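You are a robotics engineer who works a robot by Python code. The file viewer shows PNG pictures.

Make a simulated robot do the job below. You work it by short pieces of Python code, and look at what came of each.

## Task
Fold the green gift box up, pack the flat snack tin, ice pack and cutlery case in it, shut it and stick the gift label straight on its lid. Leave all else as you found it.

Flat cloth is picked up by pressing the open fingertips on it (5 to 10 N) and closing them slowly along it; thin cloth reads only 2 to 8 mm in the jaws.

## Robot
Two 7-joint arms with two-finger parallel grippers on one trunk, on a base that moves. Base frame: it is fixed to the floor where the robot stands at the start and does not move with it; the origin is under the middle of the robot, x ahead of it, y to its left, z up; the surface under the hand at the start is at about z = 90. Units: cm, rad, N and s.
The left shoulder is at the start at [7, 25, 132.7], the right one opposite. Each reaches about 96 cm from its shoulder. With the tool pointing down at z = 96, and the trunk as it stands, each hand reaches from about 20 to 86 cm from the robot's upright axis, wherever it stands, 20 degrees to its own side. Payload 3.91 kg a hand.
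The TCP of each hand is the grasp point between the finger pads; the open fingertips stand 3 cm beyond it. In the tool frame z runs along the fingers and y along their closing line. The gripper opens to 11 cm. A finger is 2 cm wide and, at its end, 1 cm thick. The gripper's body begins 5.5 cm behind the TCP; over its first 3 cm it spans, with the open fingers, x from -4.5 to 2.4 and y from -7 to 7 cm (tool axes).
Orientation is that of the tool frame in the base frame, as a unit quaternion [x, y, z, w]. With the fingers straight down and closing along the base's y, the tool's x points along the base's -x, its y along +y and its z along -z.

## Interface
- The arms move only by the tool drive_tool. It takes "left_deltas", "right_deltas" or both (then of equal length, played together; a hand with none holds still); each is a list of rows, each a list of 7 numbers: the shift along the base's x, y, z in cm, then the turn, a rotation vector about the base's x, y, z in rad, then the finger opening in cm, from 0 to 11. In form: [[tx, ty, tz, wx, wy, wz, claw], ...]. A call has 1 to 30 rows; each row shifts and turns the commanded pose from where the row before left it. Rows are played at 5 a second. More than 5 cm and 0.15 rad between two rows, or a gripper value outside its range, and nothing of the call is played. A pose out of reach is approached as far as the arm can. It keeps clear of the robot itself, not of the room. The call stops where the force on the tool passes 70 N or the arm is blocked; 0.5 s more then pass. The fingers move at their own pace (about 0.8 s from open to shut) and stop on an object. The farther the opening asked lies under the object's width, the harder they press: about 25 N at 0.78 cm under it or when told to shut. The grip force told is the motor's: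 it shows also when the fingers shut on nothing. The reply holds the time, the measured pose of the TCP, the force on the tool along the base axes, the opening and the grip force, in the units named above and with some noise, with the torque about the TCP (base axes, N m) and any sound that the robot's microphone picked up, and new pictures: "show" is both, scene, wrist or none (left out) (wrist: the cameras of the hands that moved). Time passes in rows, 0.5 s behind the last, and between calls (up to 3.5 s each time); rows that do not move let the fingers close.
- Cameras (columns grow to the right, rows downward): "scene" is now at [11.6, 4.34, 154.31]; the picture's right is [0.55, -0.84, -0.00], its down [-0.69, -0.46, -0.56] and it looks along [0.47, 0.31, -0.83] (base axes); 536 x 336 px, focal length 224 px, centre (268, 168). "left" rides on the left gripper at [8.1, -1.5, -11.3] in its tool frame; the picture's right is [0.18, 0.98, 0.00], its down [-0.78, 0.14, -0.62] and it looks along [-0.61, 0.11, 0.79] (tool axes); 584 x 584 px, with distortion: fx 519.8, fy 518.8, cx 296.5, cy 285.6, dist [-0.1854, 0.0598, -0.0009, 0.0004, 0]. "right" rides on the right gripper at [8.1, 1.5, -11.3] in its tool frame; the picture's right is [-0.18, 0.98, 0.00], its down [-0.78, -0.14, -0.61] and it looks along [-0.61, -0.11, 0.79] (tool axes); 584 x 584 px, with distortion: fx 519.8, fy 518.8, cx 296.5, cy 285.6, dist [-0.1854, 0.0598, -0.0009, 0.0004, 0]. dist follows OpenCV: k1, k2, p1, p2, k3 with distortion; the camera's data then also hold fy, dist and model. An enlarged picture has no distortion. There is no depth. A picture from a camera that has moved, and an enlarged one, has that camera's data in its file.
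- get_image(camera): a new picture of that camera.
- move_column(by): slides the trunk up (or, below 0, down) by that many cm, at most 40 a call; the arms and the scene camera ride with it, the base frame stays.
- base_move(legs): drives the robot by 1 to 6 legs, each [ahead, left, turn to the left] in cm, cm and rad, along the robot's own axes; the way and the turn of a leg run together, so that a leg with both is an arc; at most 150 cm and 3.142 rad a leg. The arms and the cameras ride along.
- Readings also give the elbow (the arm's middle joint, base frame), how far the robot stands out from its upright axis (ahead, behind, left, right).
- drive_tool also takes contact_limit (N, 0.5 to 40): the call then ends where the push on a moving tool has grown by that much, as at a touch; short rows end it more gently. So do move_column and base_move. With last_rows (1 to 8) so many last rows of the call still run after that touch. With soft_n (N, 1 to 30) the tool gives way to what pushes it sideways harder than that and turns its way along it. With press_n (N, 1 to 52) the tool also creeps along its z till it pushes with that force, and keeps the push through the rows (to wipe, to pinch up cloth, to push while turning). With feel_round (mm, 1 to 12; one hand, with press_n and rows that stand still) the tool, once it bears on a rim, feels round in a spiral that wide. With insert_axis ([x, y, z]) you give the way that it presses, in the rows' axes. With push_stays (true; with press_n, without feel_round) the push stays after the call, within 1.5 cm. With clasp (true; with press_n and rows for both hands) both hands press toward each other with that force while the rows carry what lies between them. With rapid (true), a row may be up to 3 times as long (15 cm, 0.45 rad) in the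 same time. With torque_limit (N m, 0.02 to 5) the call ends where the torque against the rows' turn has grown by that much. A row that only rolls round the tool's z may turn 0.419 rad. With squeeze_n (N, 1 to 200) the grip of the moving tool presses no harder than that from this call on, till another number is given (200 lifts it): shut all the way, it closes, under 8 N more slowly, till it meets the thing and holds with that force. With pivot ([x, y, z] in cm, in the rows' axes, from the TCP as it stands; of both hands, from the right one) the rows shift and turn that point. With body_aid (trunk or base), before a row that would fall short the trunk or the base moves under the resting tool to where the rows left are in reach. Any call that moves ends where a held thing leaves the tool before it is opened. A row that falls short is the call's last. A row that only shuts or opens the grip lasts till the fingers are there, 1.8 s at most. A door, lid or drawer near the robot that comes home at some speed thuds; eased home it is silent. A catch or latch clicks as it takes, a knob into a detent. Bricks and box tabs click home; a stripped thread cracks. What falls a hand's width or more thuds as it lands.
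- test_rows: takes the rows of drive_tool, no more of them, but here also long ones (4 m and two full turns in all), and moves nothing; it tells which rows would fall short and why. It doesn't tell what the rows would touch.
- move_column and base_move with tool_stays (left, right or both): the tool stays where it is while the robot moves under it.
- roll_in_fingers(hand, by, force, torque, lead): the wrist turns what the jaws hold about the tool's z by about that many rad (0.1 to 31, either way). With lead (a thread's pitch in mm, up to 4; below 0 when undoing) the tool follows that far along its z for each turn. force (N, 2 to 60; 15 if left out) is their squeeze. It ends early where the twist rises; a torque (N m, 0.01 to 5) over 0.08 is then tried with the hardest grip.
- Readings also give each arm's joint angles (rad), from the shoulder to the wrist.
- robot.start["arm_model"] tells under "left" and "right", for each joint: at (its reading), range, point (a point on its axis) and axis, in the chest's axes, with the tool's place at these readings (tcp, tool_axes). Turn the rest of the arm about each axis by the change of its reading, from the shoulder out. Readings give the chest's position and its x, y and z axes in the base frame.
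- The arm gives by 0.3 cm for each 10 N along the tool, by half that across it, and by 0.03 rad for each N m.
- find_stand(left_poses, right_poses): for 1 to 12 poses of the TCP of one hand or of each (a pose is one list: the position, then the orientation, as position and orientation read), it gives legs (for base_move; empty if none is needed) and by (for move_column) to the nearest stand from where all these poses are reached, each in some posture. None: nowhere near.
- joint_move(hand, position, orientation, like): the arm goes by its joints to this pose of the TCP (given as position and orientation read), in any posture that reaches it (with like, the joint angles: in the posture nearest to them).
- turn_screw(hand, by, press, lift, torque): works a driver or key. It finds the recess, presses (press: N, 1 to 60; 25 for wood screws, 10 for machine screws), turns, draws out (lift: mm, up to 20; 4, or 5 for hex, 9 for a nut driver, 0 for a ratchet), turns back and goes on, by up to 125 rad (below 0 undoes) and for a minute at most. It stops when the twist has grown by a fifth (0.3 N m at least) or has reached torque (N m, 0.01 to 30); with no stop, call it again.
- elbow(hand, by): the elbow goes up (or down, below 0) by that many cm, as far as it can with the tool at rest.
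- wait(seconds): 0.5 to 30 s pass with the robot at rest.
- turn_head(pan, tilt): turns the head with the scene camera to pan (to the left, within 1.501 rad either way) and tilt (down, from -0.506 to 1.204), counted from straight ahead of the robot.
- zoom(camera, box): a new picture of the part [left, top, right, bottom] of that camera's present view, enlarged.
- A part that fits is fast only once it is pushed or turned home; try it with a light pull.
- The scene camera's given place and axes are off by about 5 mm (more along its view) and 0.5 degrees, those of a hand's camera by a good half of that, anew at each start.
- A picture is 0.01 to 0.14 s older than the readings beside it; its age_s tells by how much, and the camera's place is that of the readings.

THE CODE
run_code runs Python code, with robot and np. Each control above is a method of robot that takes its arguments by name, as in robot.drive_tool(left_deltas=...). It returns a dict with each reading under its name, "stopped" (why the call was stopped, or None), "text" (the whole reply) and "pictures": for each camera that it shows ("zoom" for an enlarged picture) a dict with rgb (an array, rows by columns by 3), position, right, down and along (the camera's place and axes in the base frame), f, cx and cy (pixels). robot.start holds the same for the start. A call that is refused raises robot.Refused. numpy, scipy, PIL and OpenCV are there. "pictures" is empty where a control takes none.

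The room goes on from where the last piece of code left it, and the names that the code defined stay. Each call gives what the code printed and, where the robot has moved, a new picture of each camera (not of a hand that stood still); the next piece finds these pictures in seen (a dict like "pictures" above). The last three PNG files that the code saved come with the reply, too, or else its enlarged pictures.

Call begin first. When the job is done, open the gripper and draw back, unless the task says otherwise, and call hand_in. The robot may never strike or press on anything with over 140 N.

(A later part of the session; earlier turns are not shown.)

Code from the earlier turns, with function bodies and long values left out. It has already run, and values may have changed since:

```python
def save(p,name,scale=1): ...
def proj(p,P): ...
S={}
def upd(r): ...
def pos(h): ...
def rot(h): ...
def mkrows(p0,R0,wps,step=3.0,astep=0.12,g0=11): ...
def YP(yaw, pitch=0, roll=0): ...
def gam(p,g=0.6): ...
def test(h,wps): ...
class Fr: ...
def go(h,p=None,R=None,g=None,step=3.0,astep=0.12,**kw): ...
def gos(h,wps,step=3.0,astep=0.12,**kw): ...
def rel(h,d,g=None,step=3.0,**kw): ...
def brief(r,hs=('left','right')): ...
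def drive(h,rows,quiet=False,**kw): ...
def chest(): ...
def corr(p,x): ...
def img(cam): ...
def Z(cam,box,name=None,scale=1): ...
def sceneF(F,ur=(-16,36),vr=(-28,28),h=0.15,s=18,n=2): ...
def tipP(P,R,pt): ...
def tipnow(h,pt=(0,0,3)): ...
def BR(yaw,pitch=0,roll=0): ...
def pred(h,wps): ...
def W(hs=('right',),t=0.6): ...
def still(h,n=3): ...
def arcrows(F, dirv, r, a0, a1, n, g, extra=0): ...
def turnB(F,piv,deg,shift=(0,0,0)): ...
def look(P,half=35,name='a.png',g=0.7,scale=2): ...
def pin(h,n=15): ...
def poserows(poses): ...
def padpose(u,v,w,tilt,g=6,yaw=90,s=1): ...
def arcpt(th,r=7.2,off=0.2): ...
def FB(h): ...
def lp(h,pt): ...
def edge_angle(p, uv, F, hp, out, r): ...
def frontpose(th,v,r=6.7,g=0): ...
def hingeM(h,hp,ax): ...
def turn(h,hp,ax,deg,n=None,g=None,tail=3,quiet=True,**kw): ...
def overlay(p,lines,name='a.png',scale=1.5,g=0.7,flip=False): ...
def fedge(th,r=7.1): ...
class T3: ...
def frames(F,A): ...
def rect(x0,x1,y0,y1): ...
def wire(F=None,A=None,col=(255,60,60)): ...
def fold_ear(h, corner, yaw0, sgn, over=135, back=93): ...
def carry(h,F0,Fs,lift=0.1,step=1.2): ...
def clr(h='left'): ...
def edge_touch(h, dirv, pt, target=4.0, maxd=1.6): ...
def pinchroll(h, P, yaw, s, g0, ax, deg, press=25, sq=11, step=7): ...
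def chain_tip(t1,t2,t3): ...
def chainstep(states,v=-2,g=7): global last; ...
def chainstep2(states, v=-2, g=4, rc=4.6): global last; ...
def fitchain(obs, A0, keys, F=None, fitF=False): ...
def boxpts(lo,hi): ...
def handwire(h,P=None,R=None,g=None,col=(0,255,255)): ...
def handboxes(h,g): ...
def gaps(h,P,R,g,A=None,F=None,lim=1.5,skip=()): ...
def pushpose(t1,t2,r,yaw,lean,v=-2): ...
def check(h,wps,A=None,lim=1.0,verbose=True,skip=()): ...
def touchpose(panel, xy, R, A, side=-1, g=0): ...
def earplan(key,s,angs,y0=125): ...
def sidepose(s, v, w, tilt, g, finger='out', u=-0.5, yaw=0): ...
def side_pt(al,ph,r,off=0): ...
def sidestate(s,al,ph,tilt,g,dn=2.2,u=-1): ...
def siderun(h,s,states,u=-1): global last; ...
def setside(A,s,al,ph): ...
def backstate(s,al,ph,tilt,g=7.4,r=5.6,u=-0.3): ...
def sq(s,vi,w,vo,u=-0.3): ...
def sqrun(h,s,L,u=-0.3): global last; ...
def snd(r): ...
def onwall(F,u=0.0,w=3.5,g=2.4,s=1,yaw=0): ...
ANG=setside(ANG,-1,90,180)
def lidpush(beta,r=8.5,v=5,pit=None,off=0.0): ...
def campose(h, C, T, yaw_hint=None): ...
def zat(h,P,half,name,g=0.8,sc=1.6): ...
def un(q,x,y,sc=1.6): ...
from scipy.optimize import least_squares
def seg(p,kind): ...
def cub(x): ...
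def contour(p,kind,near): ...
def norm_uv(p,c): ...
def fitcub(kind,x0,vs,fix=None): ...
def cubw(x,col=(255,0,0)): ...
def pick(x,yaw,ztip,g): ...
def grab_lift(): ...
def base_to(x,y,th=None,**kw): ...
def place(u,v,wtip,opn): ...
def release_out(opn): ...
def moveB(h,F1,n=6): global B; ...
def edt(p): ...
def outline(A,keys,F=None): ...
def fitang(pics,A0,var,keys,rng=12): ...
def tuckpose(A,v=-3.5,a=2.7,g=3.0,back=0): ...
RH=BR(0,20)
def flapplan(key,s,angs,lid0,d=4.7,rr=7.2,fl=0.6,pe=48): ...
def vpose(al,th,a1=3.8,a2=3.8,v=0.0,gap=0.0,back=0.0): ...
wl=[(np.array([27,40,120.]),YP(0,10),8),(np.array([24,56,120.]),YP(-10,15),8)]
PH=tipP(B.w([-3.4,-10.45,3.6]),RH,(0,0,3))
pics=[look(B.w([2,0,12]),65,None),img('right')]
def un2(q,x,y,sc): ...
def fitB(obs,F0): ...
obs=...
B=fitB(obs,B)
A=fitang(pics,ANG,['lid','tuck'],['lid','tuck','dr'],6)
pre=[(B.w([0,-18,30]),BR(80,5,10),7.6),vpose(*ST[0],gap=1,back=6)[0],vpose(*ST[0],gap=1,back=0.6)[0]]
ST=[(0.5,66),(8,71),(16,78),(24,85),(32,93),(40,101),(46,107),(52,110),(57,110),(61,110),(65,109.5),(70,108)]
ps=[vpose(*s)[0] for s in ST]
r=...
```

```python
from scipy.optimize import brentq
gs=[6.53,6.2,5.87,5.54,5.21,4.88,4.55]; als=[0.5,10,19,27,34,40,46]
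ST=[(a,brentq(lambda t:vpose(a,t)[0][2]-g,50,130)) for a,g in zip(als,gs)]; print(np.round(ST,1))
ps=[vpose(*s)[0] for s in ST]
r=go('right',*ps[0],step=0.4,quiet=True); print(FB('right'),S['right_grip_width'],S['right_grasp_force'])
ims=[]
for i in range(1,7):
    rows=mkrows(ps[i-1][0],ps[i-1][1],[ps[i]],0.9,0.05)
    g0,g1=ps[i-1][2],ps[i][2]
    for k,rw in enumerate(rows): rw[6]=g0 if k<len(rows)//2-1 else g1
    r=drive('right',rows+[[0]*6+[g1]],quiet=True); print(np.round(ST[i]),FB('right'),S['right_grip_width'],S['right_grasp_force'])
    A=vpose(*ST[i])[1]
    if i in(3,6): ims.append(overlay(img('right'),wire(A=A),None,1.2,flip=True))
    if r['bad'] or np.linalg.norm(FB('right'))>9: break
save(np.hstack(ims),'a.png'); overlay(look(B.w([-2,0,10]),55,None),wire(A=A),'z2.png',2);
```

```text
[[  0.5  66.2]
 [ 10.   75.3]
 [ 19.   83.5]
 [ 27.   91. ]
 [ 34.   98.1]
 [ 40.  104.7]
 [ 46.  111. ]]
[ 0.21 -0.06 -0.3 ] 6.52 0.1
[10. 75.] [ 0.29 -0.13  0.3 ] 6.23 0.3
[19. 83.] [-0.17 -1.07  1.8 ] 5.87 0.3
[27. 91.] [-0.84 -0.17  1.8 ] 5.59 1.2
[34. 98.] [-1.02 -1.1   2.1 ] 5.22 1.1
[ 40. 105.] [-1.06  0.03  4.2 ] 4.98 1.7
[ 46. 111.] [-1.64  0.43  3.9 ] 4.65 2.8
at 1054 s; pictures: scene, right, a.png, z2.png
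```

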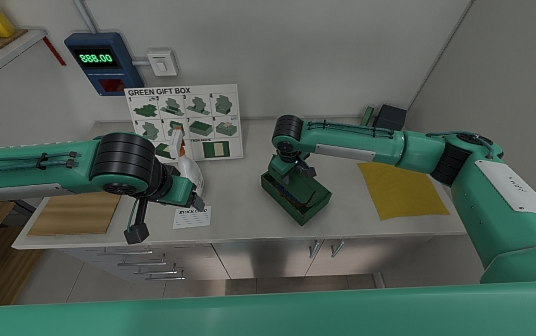

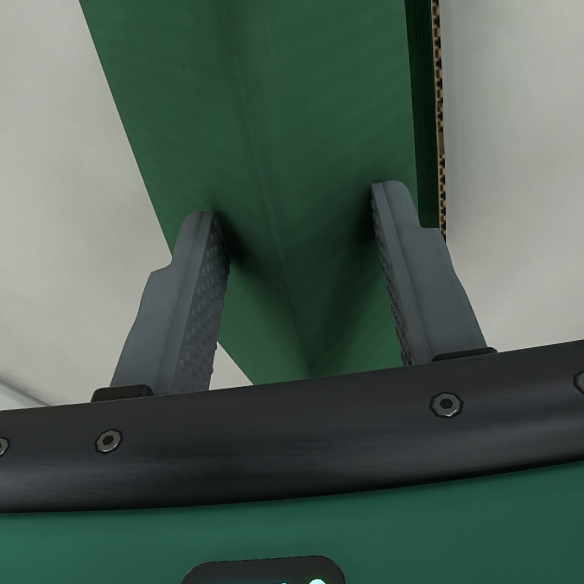

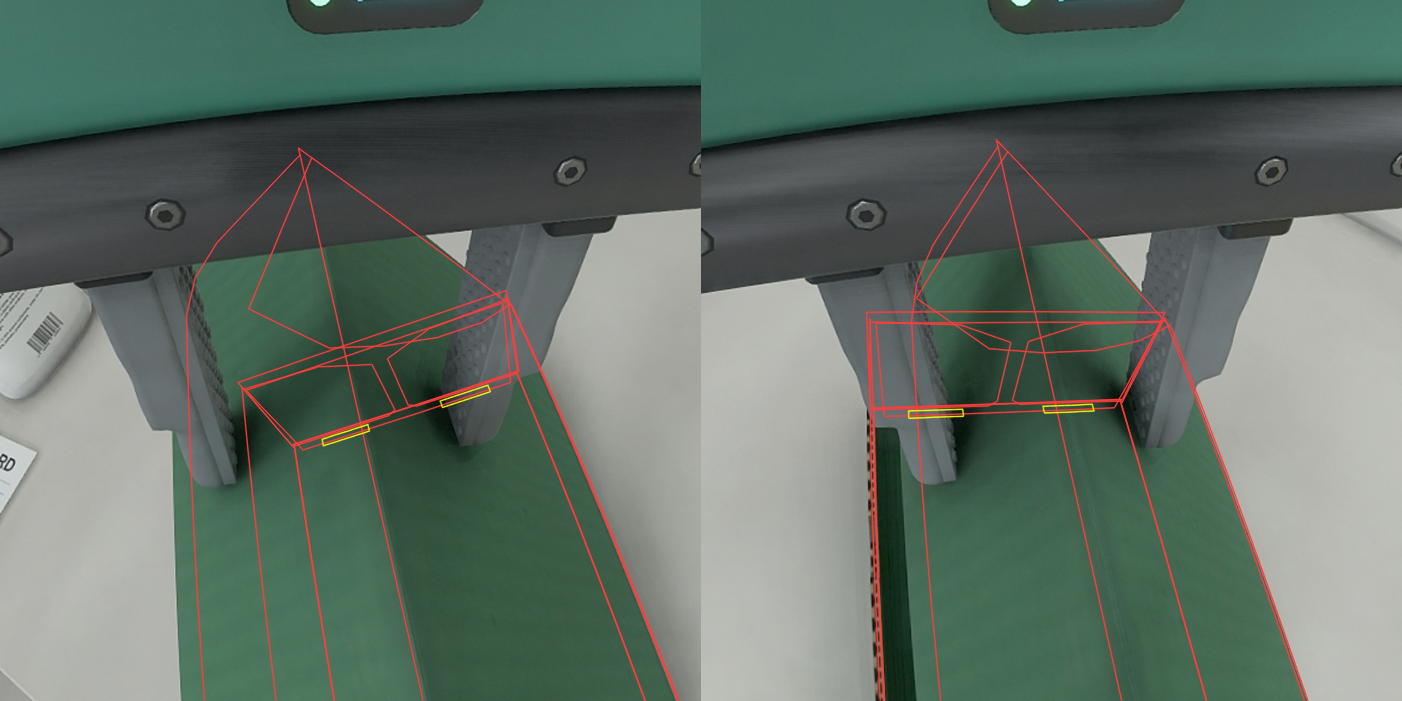

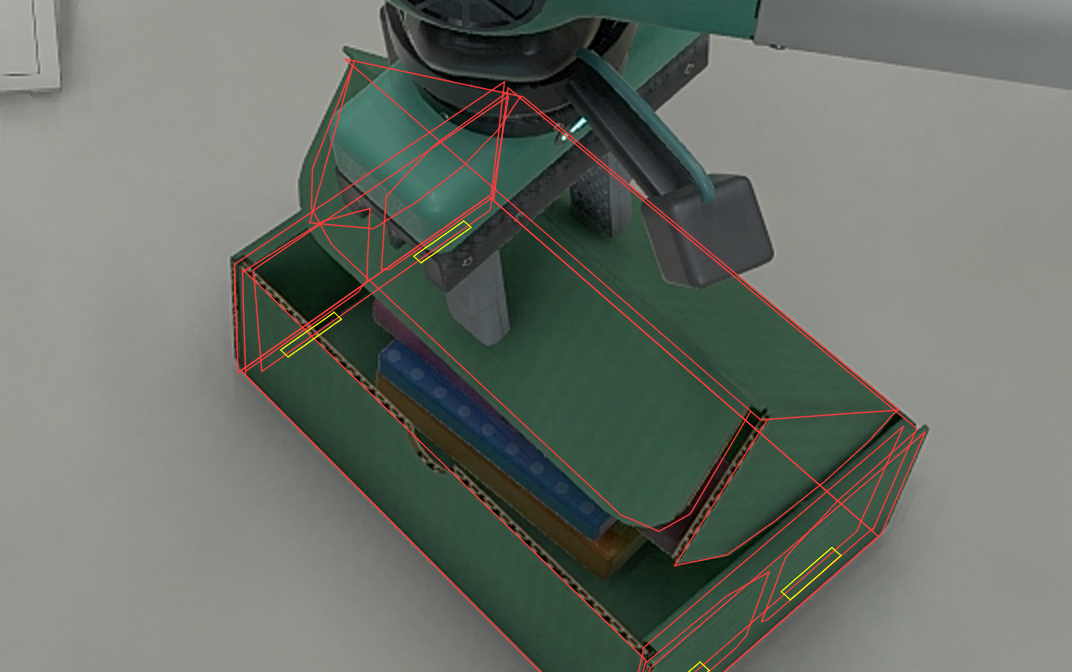

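```python
th=ST[-1][1]; lastv=ps[-1]
def vrun(al):
    global lastv
    p,A=vpose(al,th); p=(p[0],p[1],lastv[2])
    r=drive('right',mkrows(lastv[0],lastv[1],[p],0.4,0.03)+[[0]*6+[p[2]]]*2,quiet=True); lastv=p
    print(al,FB('right'),S['right_grip_width'],S['right_grasp_force'],snd(r)); return r,A
for al in (52,57):
    r,A=vrun(al)
q=look(B.w([-6,0,8]),42,'z2.png'); overlay(img('right'),wire(A=A),'a.png',1.4,flip=True);
```

```text
52 [ 0.41 -1.47  2.2 ] 4.61 2.3 []
57 [-0.34  1.4   2.1 ] 4.6 1.9 []
at 1057 s; pictures: scene, right, z2.png, a.png
```

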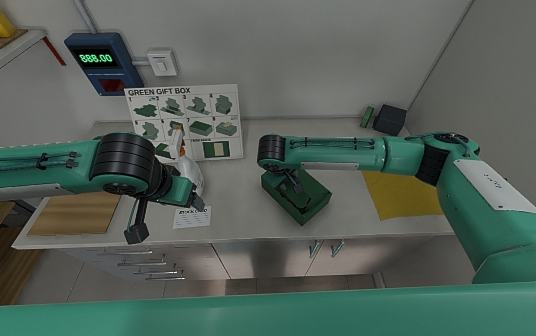

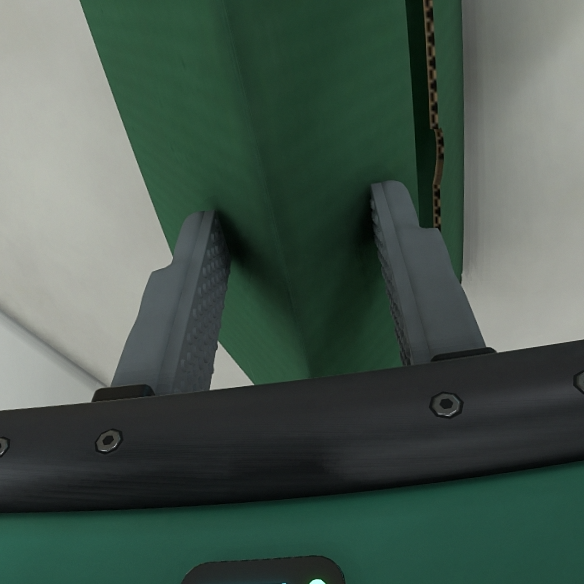

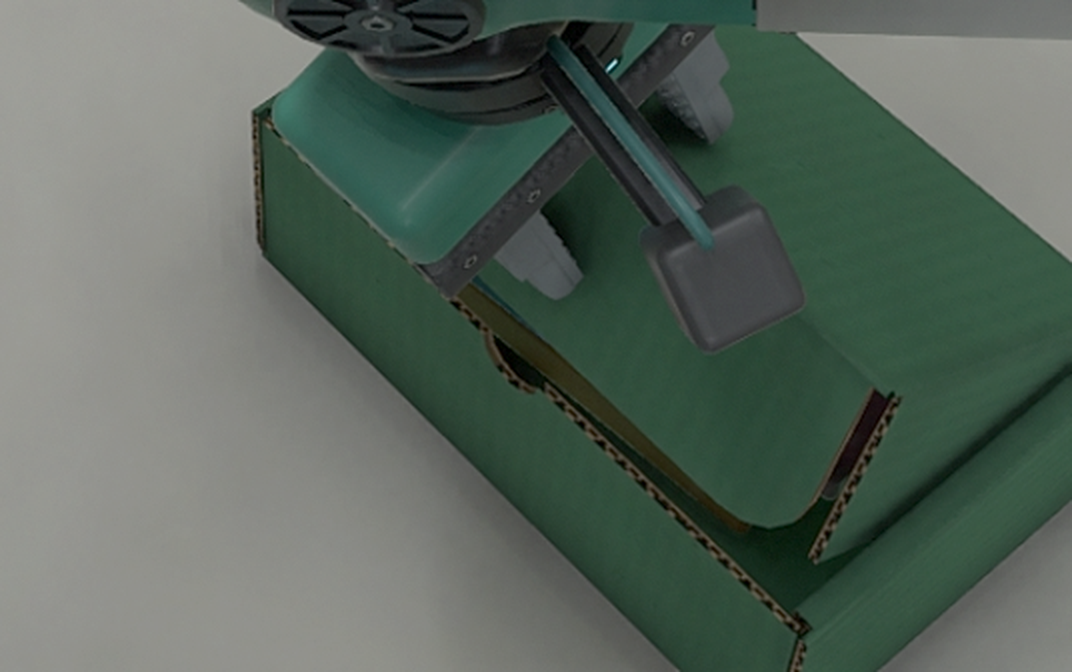

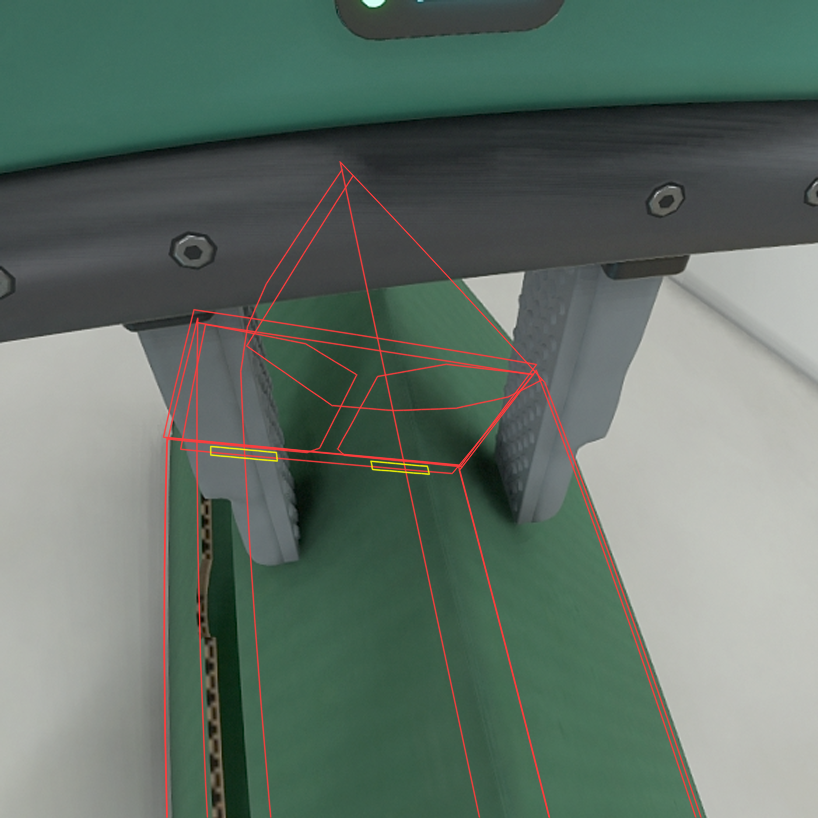

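```python
for al in (61,65,69):
    r,A=vrun(al)
    if r['bad'] or np.linalg.norm(FB('right'))>8: break
print(lp('right',(0,2.3,3)),lp('right',(0,-2.3,3)),lp('right',(0,3.3,3)))
q=look(B.w([-6,0,8]),42,'z2.png'); overlay(img('right'),wire(A=A),'a.png',1.4,flip=True);
```

```text
61 [0.4  0.58 2.4 ] 4.62 2.4 []
65 [ 0.29 -0.13  1.7 ] 4.6 1.5 []
69 [-1.77  0.14  1.8 ] 4.59 1.0 []
[-5.93 -0.02  8.79] [-2.13 -0.   11.4 ] [-6.75 -0.02  8.23]
at 1060 s; pictures: scene, right, z2.png, a.png
```

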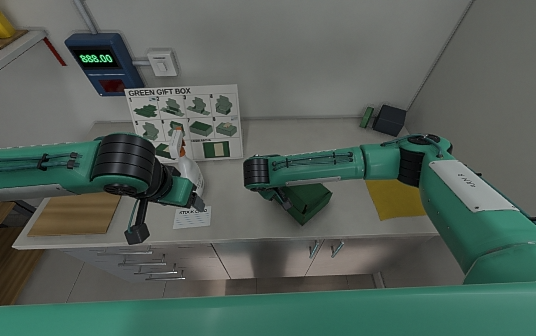

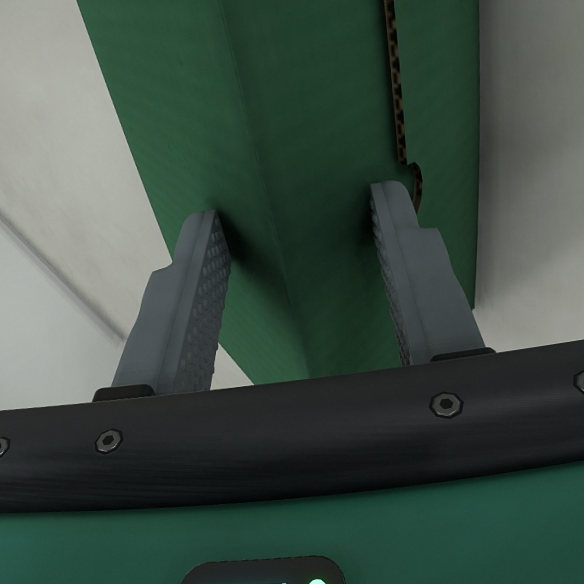

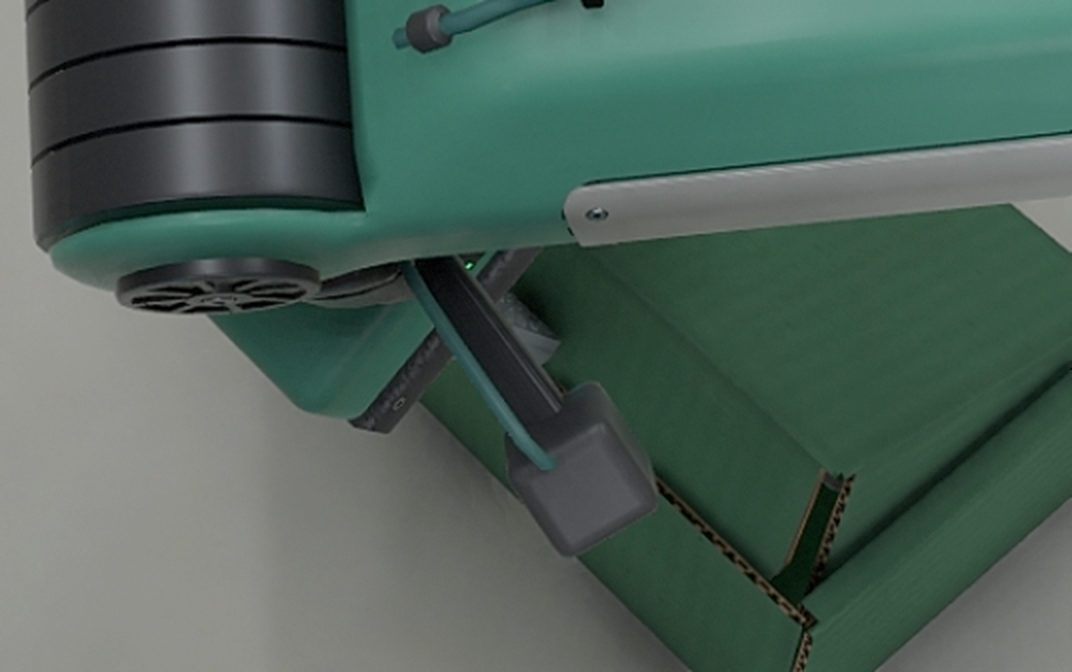

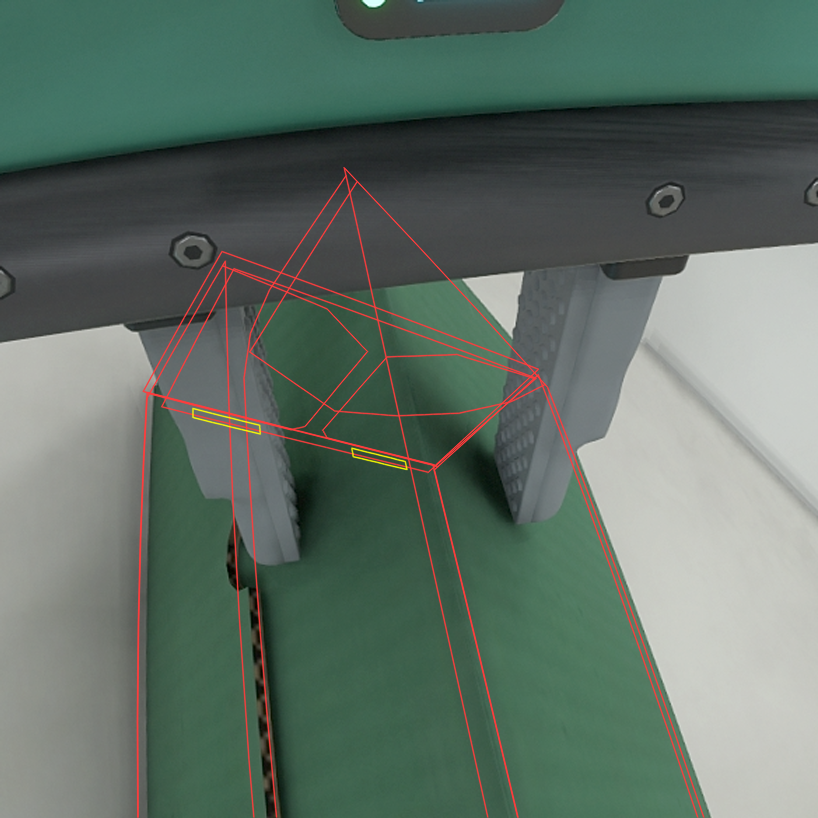

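```python
B=turnB(B,[0,0,0],0,[0.35,0,0])
P0=lp('right',(0,-2.3,3)); H=np.array([6.85,0,7.55]); rr=np.linalg.norm((P0-H)[[0,2]]); a0=np.degrees(np.arctan2(-(P0-H)[0],(P0-H)[2])); print(P0,rr,a0)
z=B.R.inv().apply(rot('right').apply([0,0,1])); lean0=np.degrees(np.arctan2(z[0],-z[2]))
def rear(al,lean,g):
    P=H+rr*np.array([-np.sin(np.radians(al)),0,np.cos(np.radians(al))]); R=BR(90,0,-lean)
    return (tipP(B.w(P),R,(0,-g/2,3)),R,g)
lastv=(pos('right'),rot('right'),4.55)
seq=[(a0+0.5,lean0-5,5.0),(a0+1,lean0-12,5.5),(a0+2,lean0-20,6.1),(a0+3,5,6.6),(a0+7,0,7.0),(a0+11,-2,7.0),(84,-3,7.0),(87,-3,7.0)]
for s in seq:
    p=rear(*s); r=drive('right',mkrows(lastv[0],lastv[1],[p],0.5,0.05)+[[0]*6+[p[2]]]*2,quiet=True); lastv=p
    print(np.round(s,1),lp('right',(0,-S['right_grip_width']/2,3)),FB('right'),snd(r))
    if r['bad'] or np.linalg.norm(FB('right'))>14: break
q=look(B.w([-3,0,7]),45,'z2.png'); save(np.ascontiguousarray(np.rot90(gam(img('right'),0.7),2)),'a.png',1.4)
```

```text
[-2.48 -0.   11.4 ] 10.095499214847885 67.59208010450877
[68.1 29.5  5. ] [-2.37 -0.11 11.31] [ 0.85 -0.11  2.5 ] []
[68.6 22.5  5.5] [-2.49  0.03 11.34] [ 0.07 -0.07  1.6 ] []
[69.6 14.5  6.1] [-2.54 -0.14 11.05] [ 0.1  -0.77 -0.4 ] []
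[70.6  5.   6.6] [-2.61 -0.09 10.87] [1.96 0.5  1.1 ] []
[74.6  0.   7. ] [-2.79 -0.01 10.09] [0.62 0.52 2.2 ] []
[78.6 -2.   7. ] [-3.08 -0.12  9.61] [ 0.47 -1.26  2.3 ] []
[84. -3.  7.] [-3.03 -0.03  8.69] [-0.75 -0.67  1.7 ] []
[87. -3.  7.] [-3.08 -0.09  8.21] [2.21 1.36 2.1 ] []
at 1068 s; pictures: scene, right, z2.png, a.png
```

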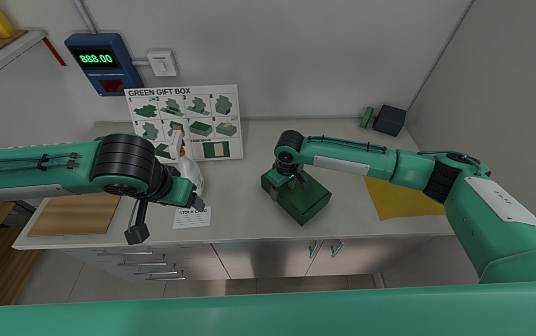

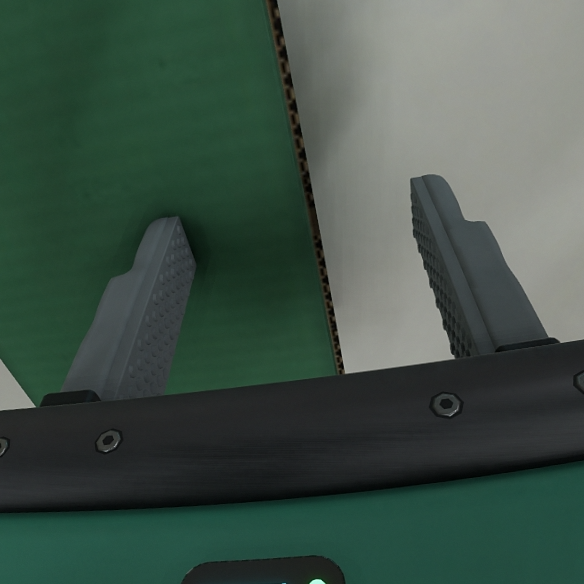

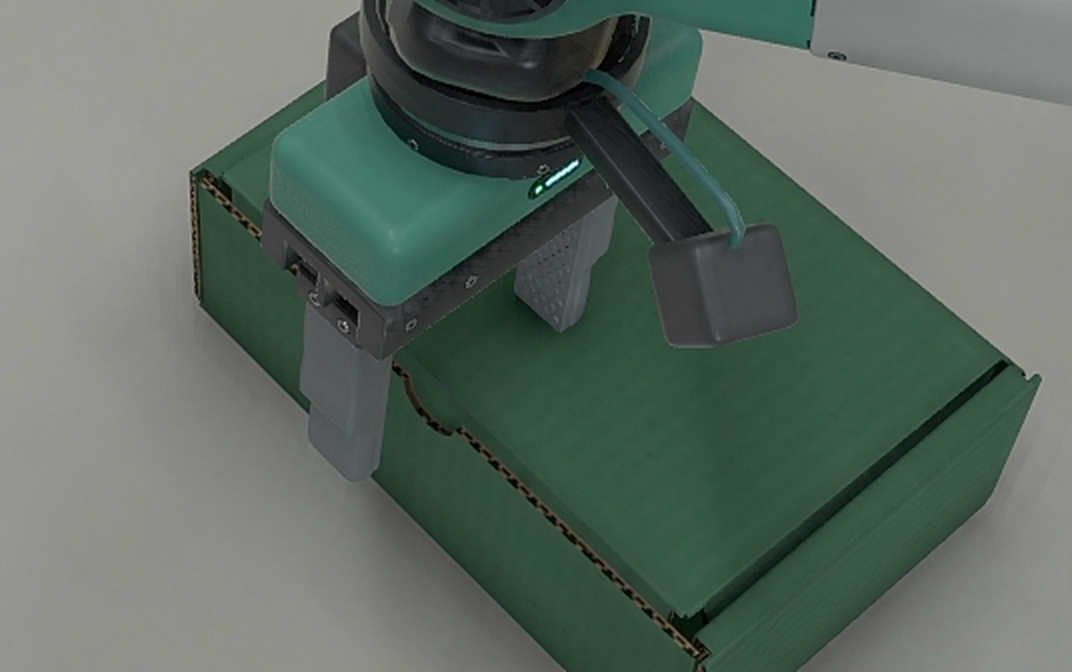

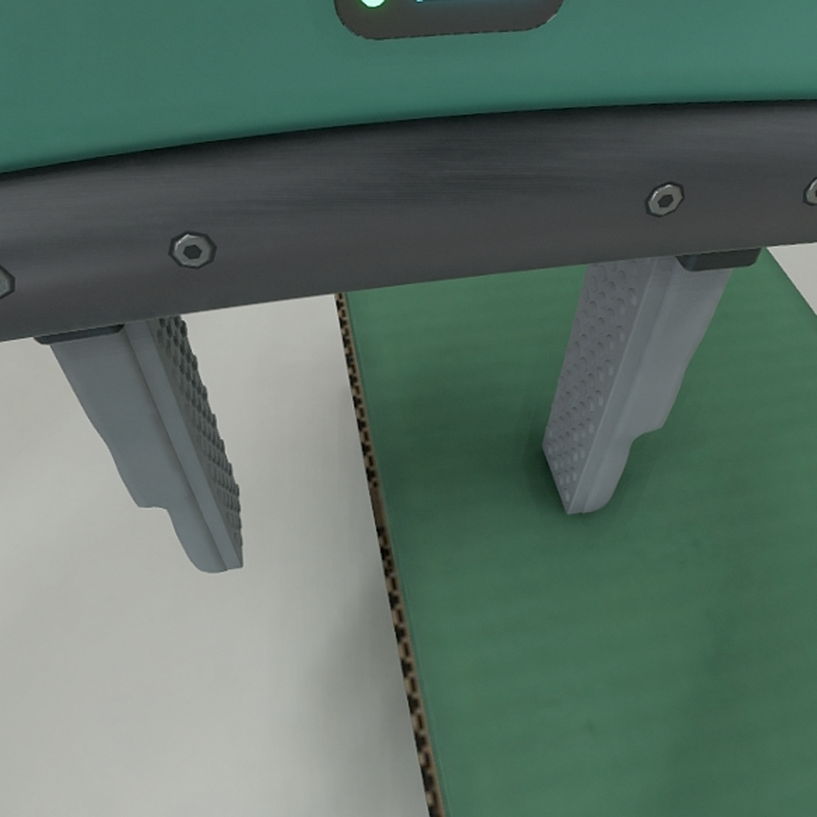

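```python
for i in range(8):
    r=drive('right',[[0,0,-0.15,0,0,0,7.0]]+[[0]*6+[7.0]]*3,quiet=True); w=lp('right',(0,-3.5,3))[2]
    print(round(w,2),S['right_mean force'] if 'right_mean force' in r else FB('right'),snd(r))
    if r['bad'] or FB('right')[2]>7 or w<7.25: break
q=look(B.w([-3,0,7]),45,'z1.png')
for i in range(8):
    r=drive('right',[[0,0,0.25,0,0,0,7.0]]+[[0]*6+[7.0]]*3,quiet=True); w=lp('right',(0,-3.5,3))[2]
    print(round(w,2),S['right_mean force'] if 'right_mean force' in r else FB('right'),snd(r))
q=look(B.w([-3,0,7]),45,'z2.png')
```

```text
8.01 [0.21, 0.36, 1.65] []
7.85 [0.06, 0.95, 1.66] []
7.56 [-0.35, 1.17, 1.37] []
7.54 [-0.44, 1.5, 1.38] []
7.43 [0.21, 1.27, 2.12] []
7.41 [-0.66, -0.8, 4.24] []
7.25 [0.33, 0.86, 6.35] []
7.24 [-1.68, 0.4, 8.71] []
7.24 [-1.59, 0.81, 5.72] []
7.25 [0.88, -0.35, 1.75] []
7.55 [0.35, 0.07, 0.05] []
7.81 [-0.07, 0.06, 0.37] []
8.23 [0.36, 0.0, -0.15] []
8.34 [-0.07, 0.49, 0.01] []
8.59 [0.24, -0.07, -0.12] []
8.78 [-0.5, 0.13, -0.14] []
at 1083 s; pictures: scene, right, z1.png, z2.png
```

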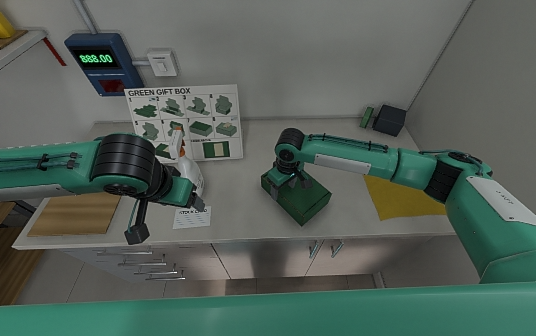

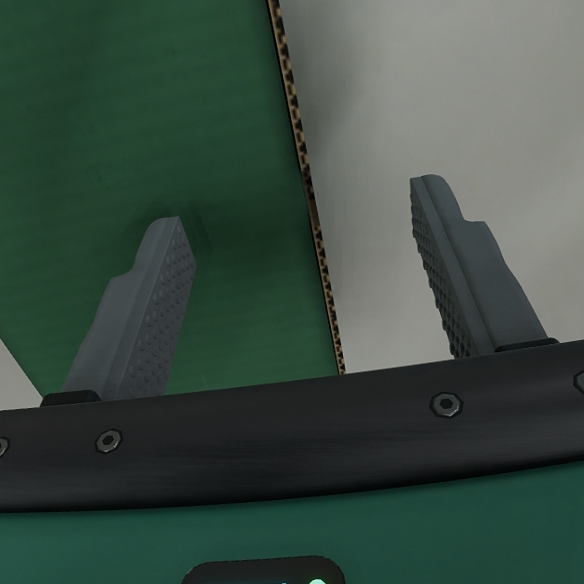

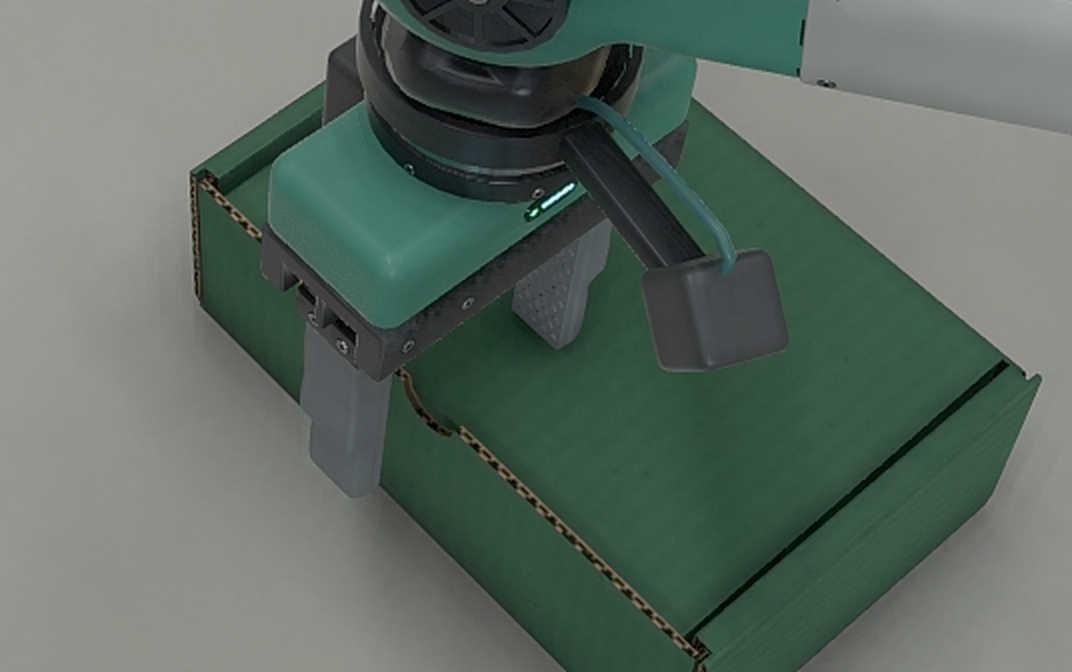

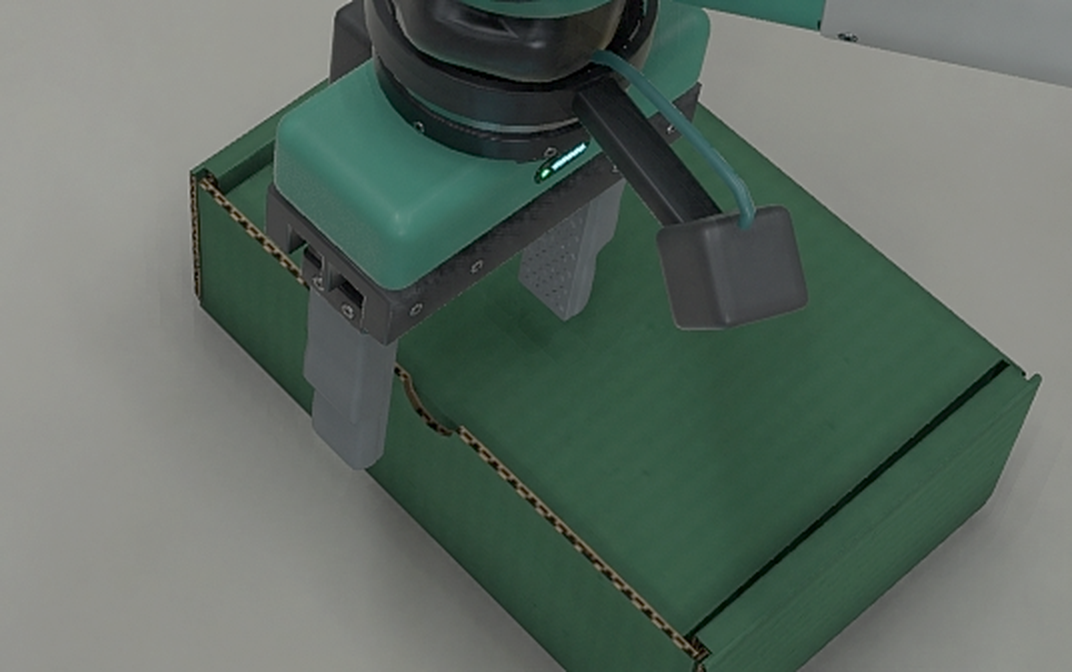

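```python
ANG.update(lid=92,tuck=88)
r=gos('right',[(pos('right')+[0,0,10],rot('right'),5.5),(np.array([52,3,114.]),YP(-26,20),5.5)],quiet=True)
look(B.w([0,0,6]),45,'z2.png')
r=gos('left',[(np.array([24,46,120.]),YP(0,5),8)],quiet=True)
r=base_to(-2.5,27); print(clr(),S['right_elbow'],pos('left'),pos('right'))
SP=np.array([89.4,-12.1,90.]); sy=-26; sd=np.array([np.cos(np.radians(sy)),np.sin(np.radians(sy)),0])
for pit in (25,35):
    R=YP(sy,pit); P=tipP(SP-1.0*sd+[0,0,3.2],R,(0,0,3))
    wr=[(P-sd*6+[0,0,9],R,5.5),(P,R,5.5)]; pred('right',wr); test('right',wr)
    print({n:(P+R.apply(boxpts(lo,hi))).max(0)[0].round(1) for n,(lo,hi) in handboxes('right',5.5).items()})
```

```text
base None [-2.76, 26.94, 0.085]
(24.1, 24.3) [31.74, -26.93, 131.24] [ 33.4   41.31 119.88] [ 61.9   -1.35 114.  ]
 pred right err 0.00 q [ 1.17  0.6  -1.27  0.9   0.92 -1.13  0.91] elbow [ 40. -16. 128.] wrist [ 75.  -5. 122.] bottle 73.1
 pred right err 3.44 q [ 1.18  0.38 -1.53  0.36  1.24 -0.83  0.68] elbow [ 43.  -8. 126.] wrist [ 77.  -7. 113.] bottle 70.8
right hand would fall short: row 2 (row 2: the arm is stretched; short by 3.1 cm and 0.0 rad; the last pose is in reach with the trunk moved by -10.0 cm; with body_aid the robot looks for a place from which the rows are in reach)
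{'tip1': np.float64(91.0), 'fin1': np.float64(90.2), 'tip-1': np.float64(88.1), 'fin-1': np.float64(87.2), 'rail': np.float64(89.9), 'house': np.float64(89.4), 'xbox': np.float64(89.7), 'cam': np.float64(79.6), 'stalk': np.float64(81.3), 'wrist': np.float64(88.5)}
 pred right err 0.00 q [ 1.13  0.65 -1.3   1.05  0.72 -1.06  1.1 ] elbow [ 38. -18. 127.] wrist [ 72.  -3. 120.] bottle 70.7
 pred right err 0.03 q [ 1.14  0.27 -1.24  0.18  0.89 -0.67  0.68] elbow [ 43.  -3. 125.] wrist [ 77.  -6. 111.] bottle 67.1
right hand would fall short: row 2 (row 2: the arm is stretched; short by 0.3 cm and 0.0 rad; the last pose is in reach with the trunk moved by -5.0 cm; with body_aid the robot looks for a place from which the rows are in reach)
{'tip1': np.float64(90.9), 'fin1': np.float64(89.8), 'tip-1': np.float64(88.0), 'fin-1': np.float64(86.7), 'rail': np.float64(88.6), 'house': np.float64(87.9), 'xbox': np.float64(88.1), 'cam': np.float64(78.3), 'stalk': np.float64(79.4), 'wrist': np.float64(86.2)}
at 1090 s; pictures: scene, right, left, z2.png
```

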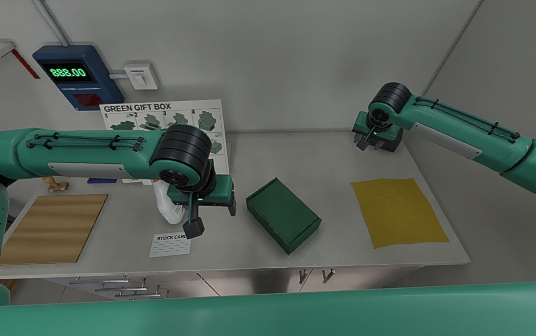

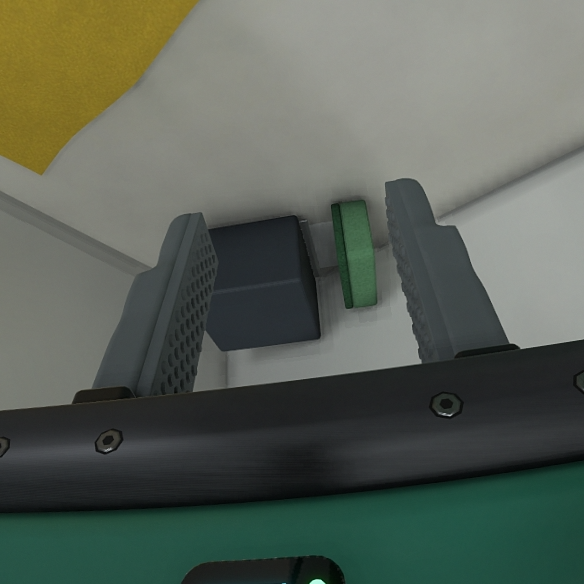

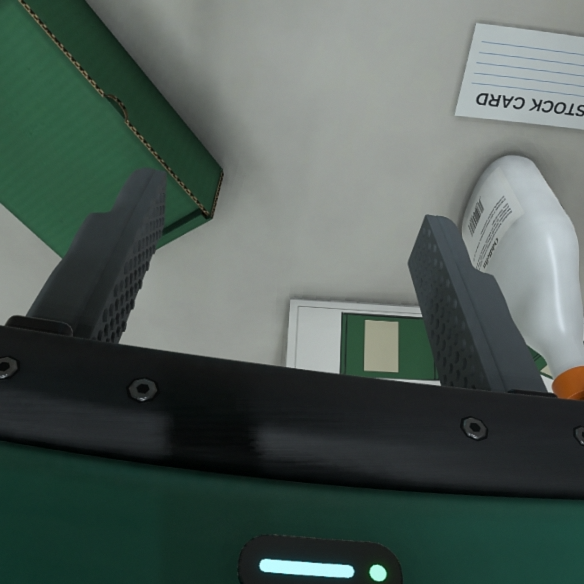

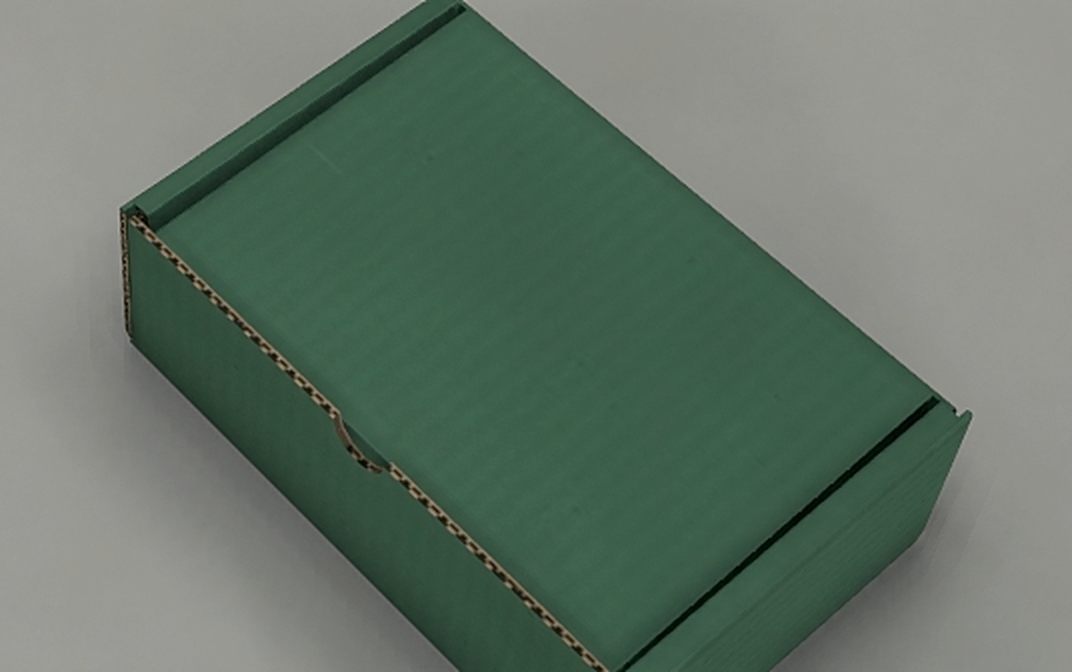

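```python
r=gos('left',[(np.array([30,42,126.]),YP(0,5),8)],quiet=True)
r=upd(robot.move_column(by=-13,tool_stays='right')); brief(r); print(S['chest position'],clr())
R=YP(sy,30); P=tipP(SP-1.0*sd+[0,0,3.2],R,(0,0,3))
wr=[(P-sd*5+[0,0,7],R,5.5),(P,R,5.5)]; pred('right',wr); test('right',wr)
r=gos('right',wr[:1])
def spw(c=SP,yaw=sy): return cubw([c[0],c[1],np.radians(yaw),8.8,3.15,90,96.5])
overlay(img('right'),spw(),'a.png',1.5,flip=True);
```

```text
t=1095.3 stop=None
 left p=[ 30.    42.13 113.08] z=[ 0.08 -0.   -1.  ] y=[-0.  1. -0.] F=[0.1, 0.5, -0.6] T=[-0.03, -0.02, -0.02] w=7.98 g=0.1 el=[ 32.  79. 126.]
 right p=[ 62.    -1.49 114.21] z=[ 0.31 -0.15 -0.94] y=[0.43 0.9  0.  ] F=[0.1, 0.5, -0.2] T=[-0.02, 0.02, -0.02] w=5.50 g=0.0 el=[ 33. -27. 123.]
[-2.25, 27.0, 128.39] (17.9, 24.9)
 pred right err 0.00 q [ 1.27  0.67 -1.23  1.05  0.88 -1.26  0.94] elbow [ 40. -18. 119.] wrist [ 74.  -5. 119.] bottle 72.5
 pred right err 0.00 q [ 1.25  0.49 -1.23  0.62  0.9  -1.04  0.76] elbow [ 42. -12. 117.] wrist [ 79.  -7. 112.] bottle 73.3
every row is in reach
t=1097.8 stop=None
 right p=[ 82.9   -8.64 102.64] z=[ 0.45 -0.21 -0.87] y=[0.44 0.9  0.  ] F=[-0.2, 0.7, -0.1] T=[-0.01, -0.02, 0.01] w=5.50 g=0.0 el=[ 39. -18. 119.]
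at 1098 s; pictures: scene, right, left, a.png
```

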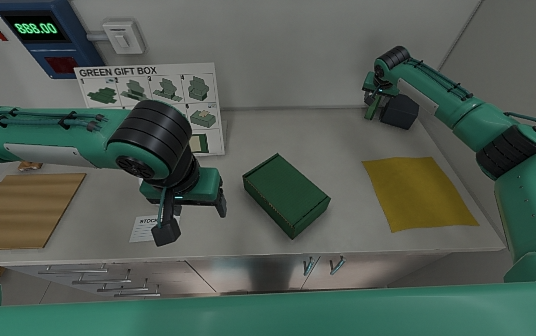

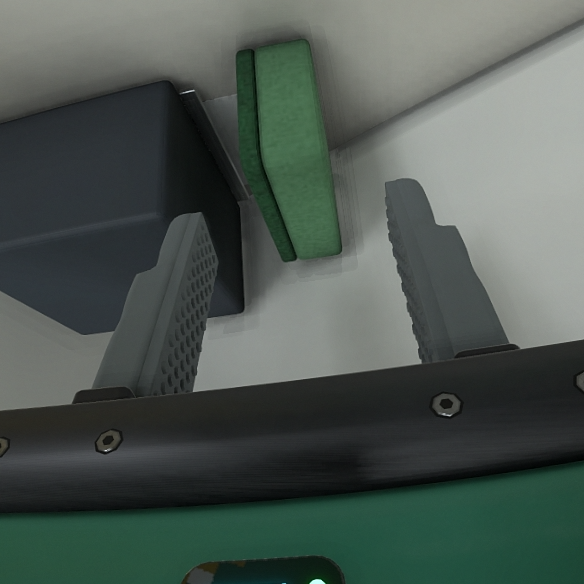

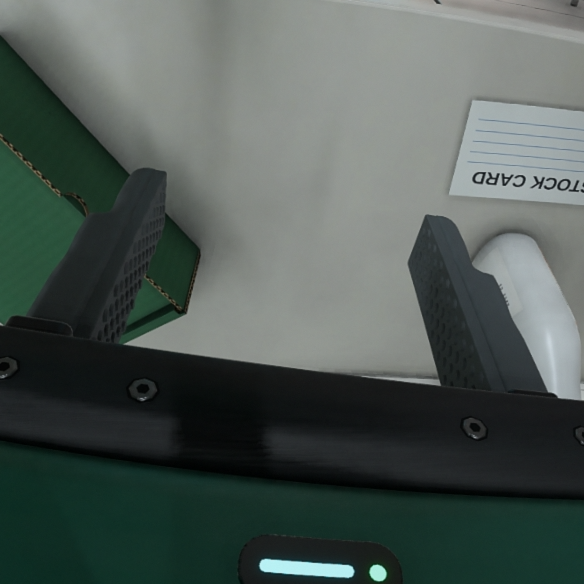

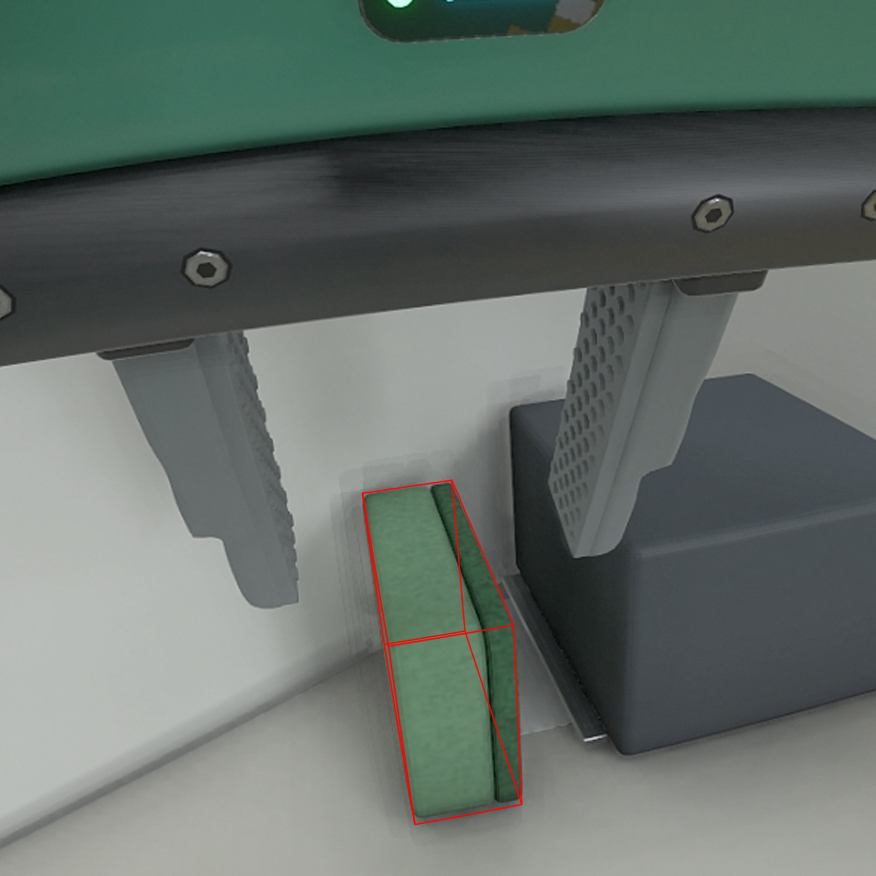

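```python
r=gos('right',[(P-sd*2+[0,0,3.2],R,5.2)],step=1.5,quiet=True)
r=go('right',P,R,5.2,step=0.5,contact_limit=5)
if not r['bad']:
    r=drive('right',[[0]*7]*6,squeeze_n=8); PSP=(pos('right').copy(),rot('right'))
    r=rel('right',-sd*0.4+[0,0,1.2],step=0.25,contact_limit=6)
save(np.ascontiguousarray(np.rot90(gam(img('right'),0.7),2)),'a.png',1.5)
```

```text
t=1101.6 stop=None
 right p=[ 87.25 -11.13  95.81] z=[ 0.45 -0.22 -0.87] y=[ 0.44  0.9  -0.  ] F=[0.0, 0.1, -0.1] T=[0.05, -0.04, 0.02] w=5.18 g=0.1 el=[ 42. -12. 118.]
t=1104.6 stop=None
 right p=[ 87.24 -11.11  95.79] z=[ 0.45 -0.22 -0.87] y=[ 0.44  0.9  -0.  ] F=[-0.1, -0.3, 0.6] T=[-0.01, 0.01, -0.02] w=2.56 g=6.2 el=[ 42. -12. 118.]
t=1106.2 stop=None
 right p=[ 86.83 -10.87  96.92] z=[ 0.45 -0.22 -0.87] y=[ 0.44  0.9  -0.  ] F=[-0.6, -1.0, -0.5] T=[0.01, 0.03, 0.03] w=2.58 g=5.6 el=[ 42. -13. 117.]
at 1106 s; pictures: scene, right, a.png
```

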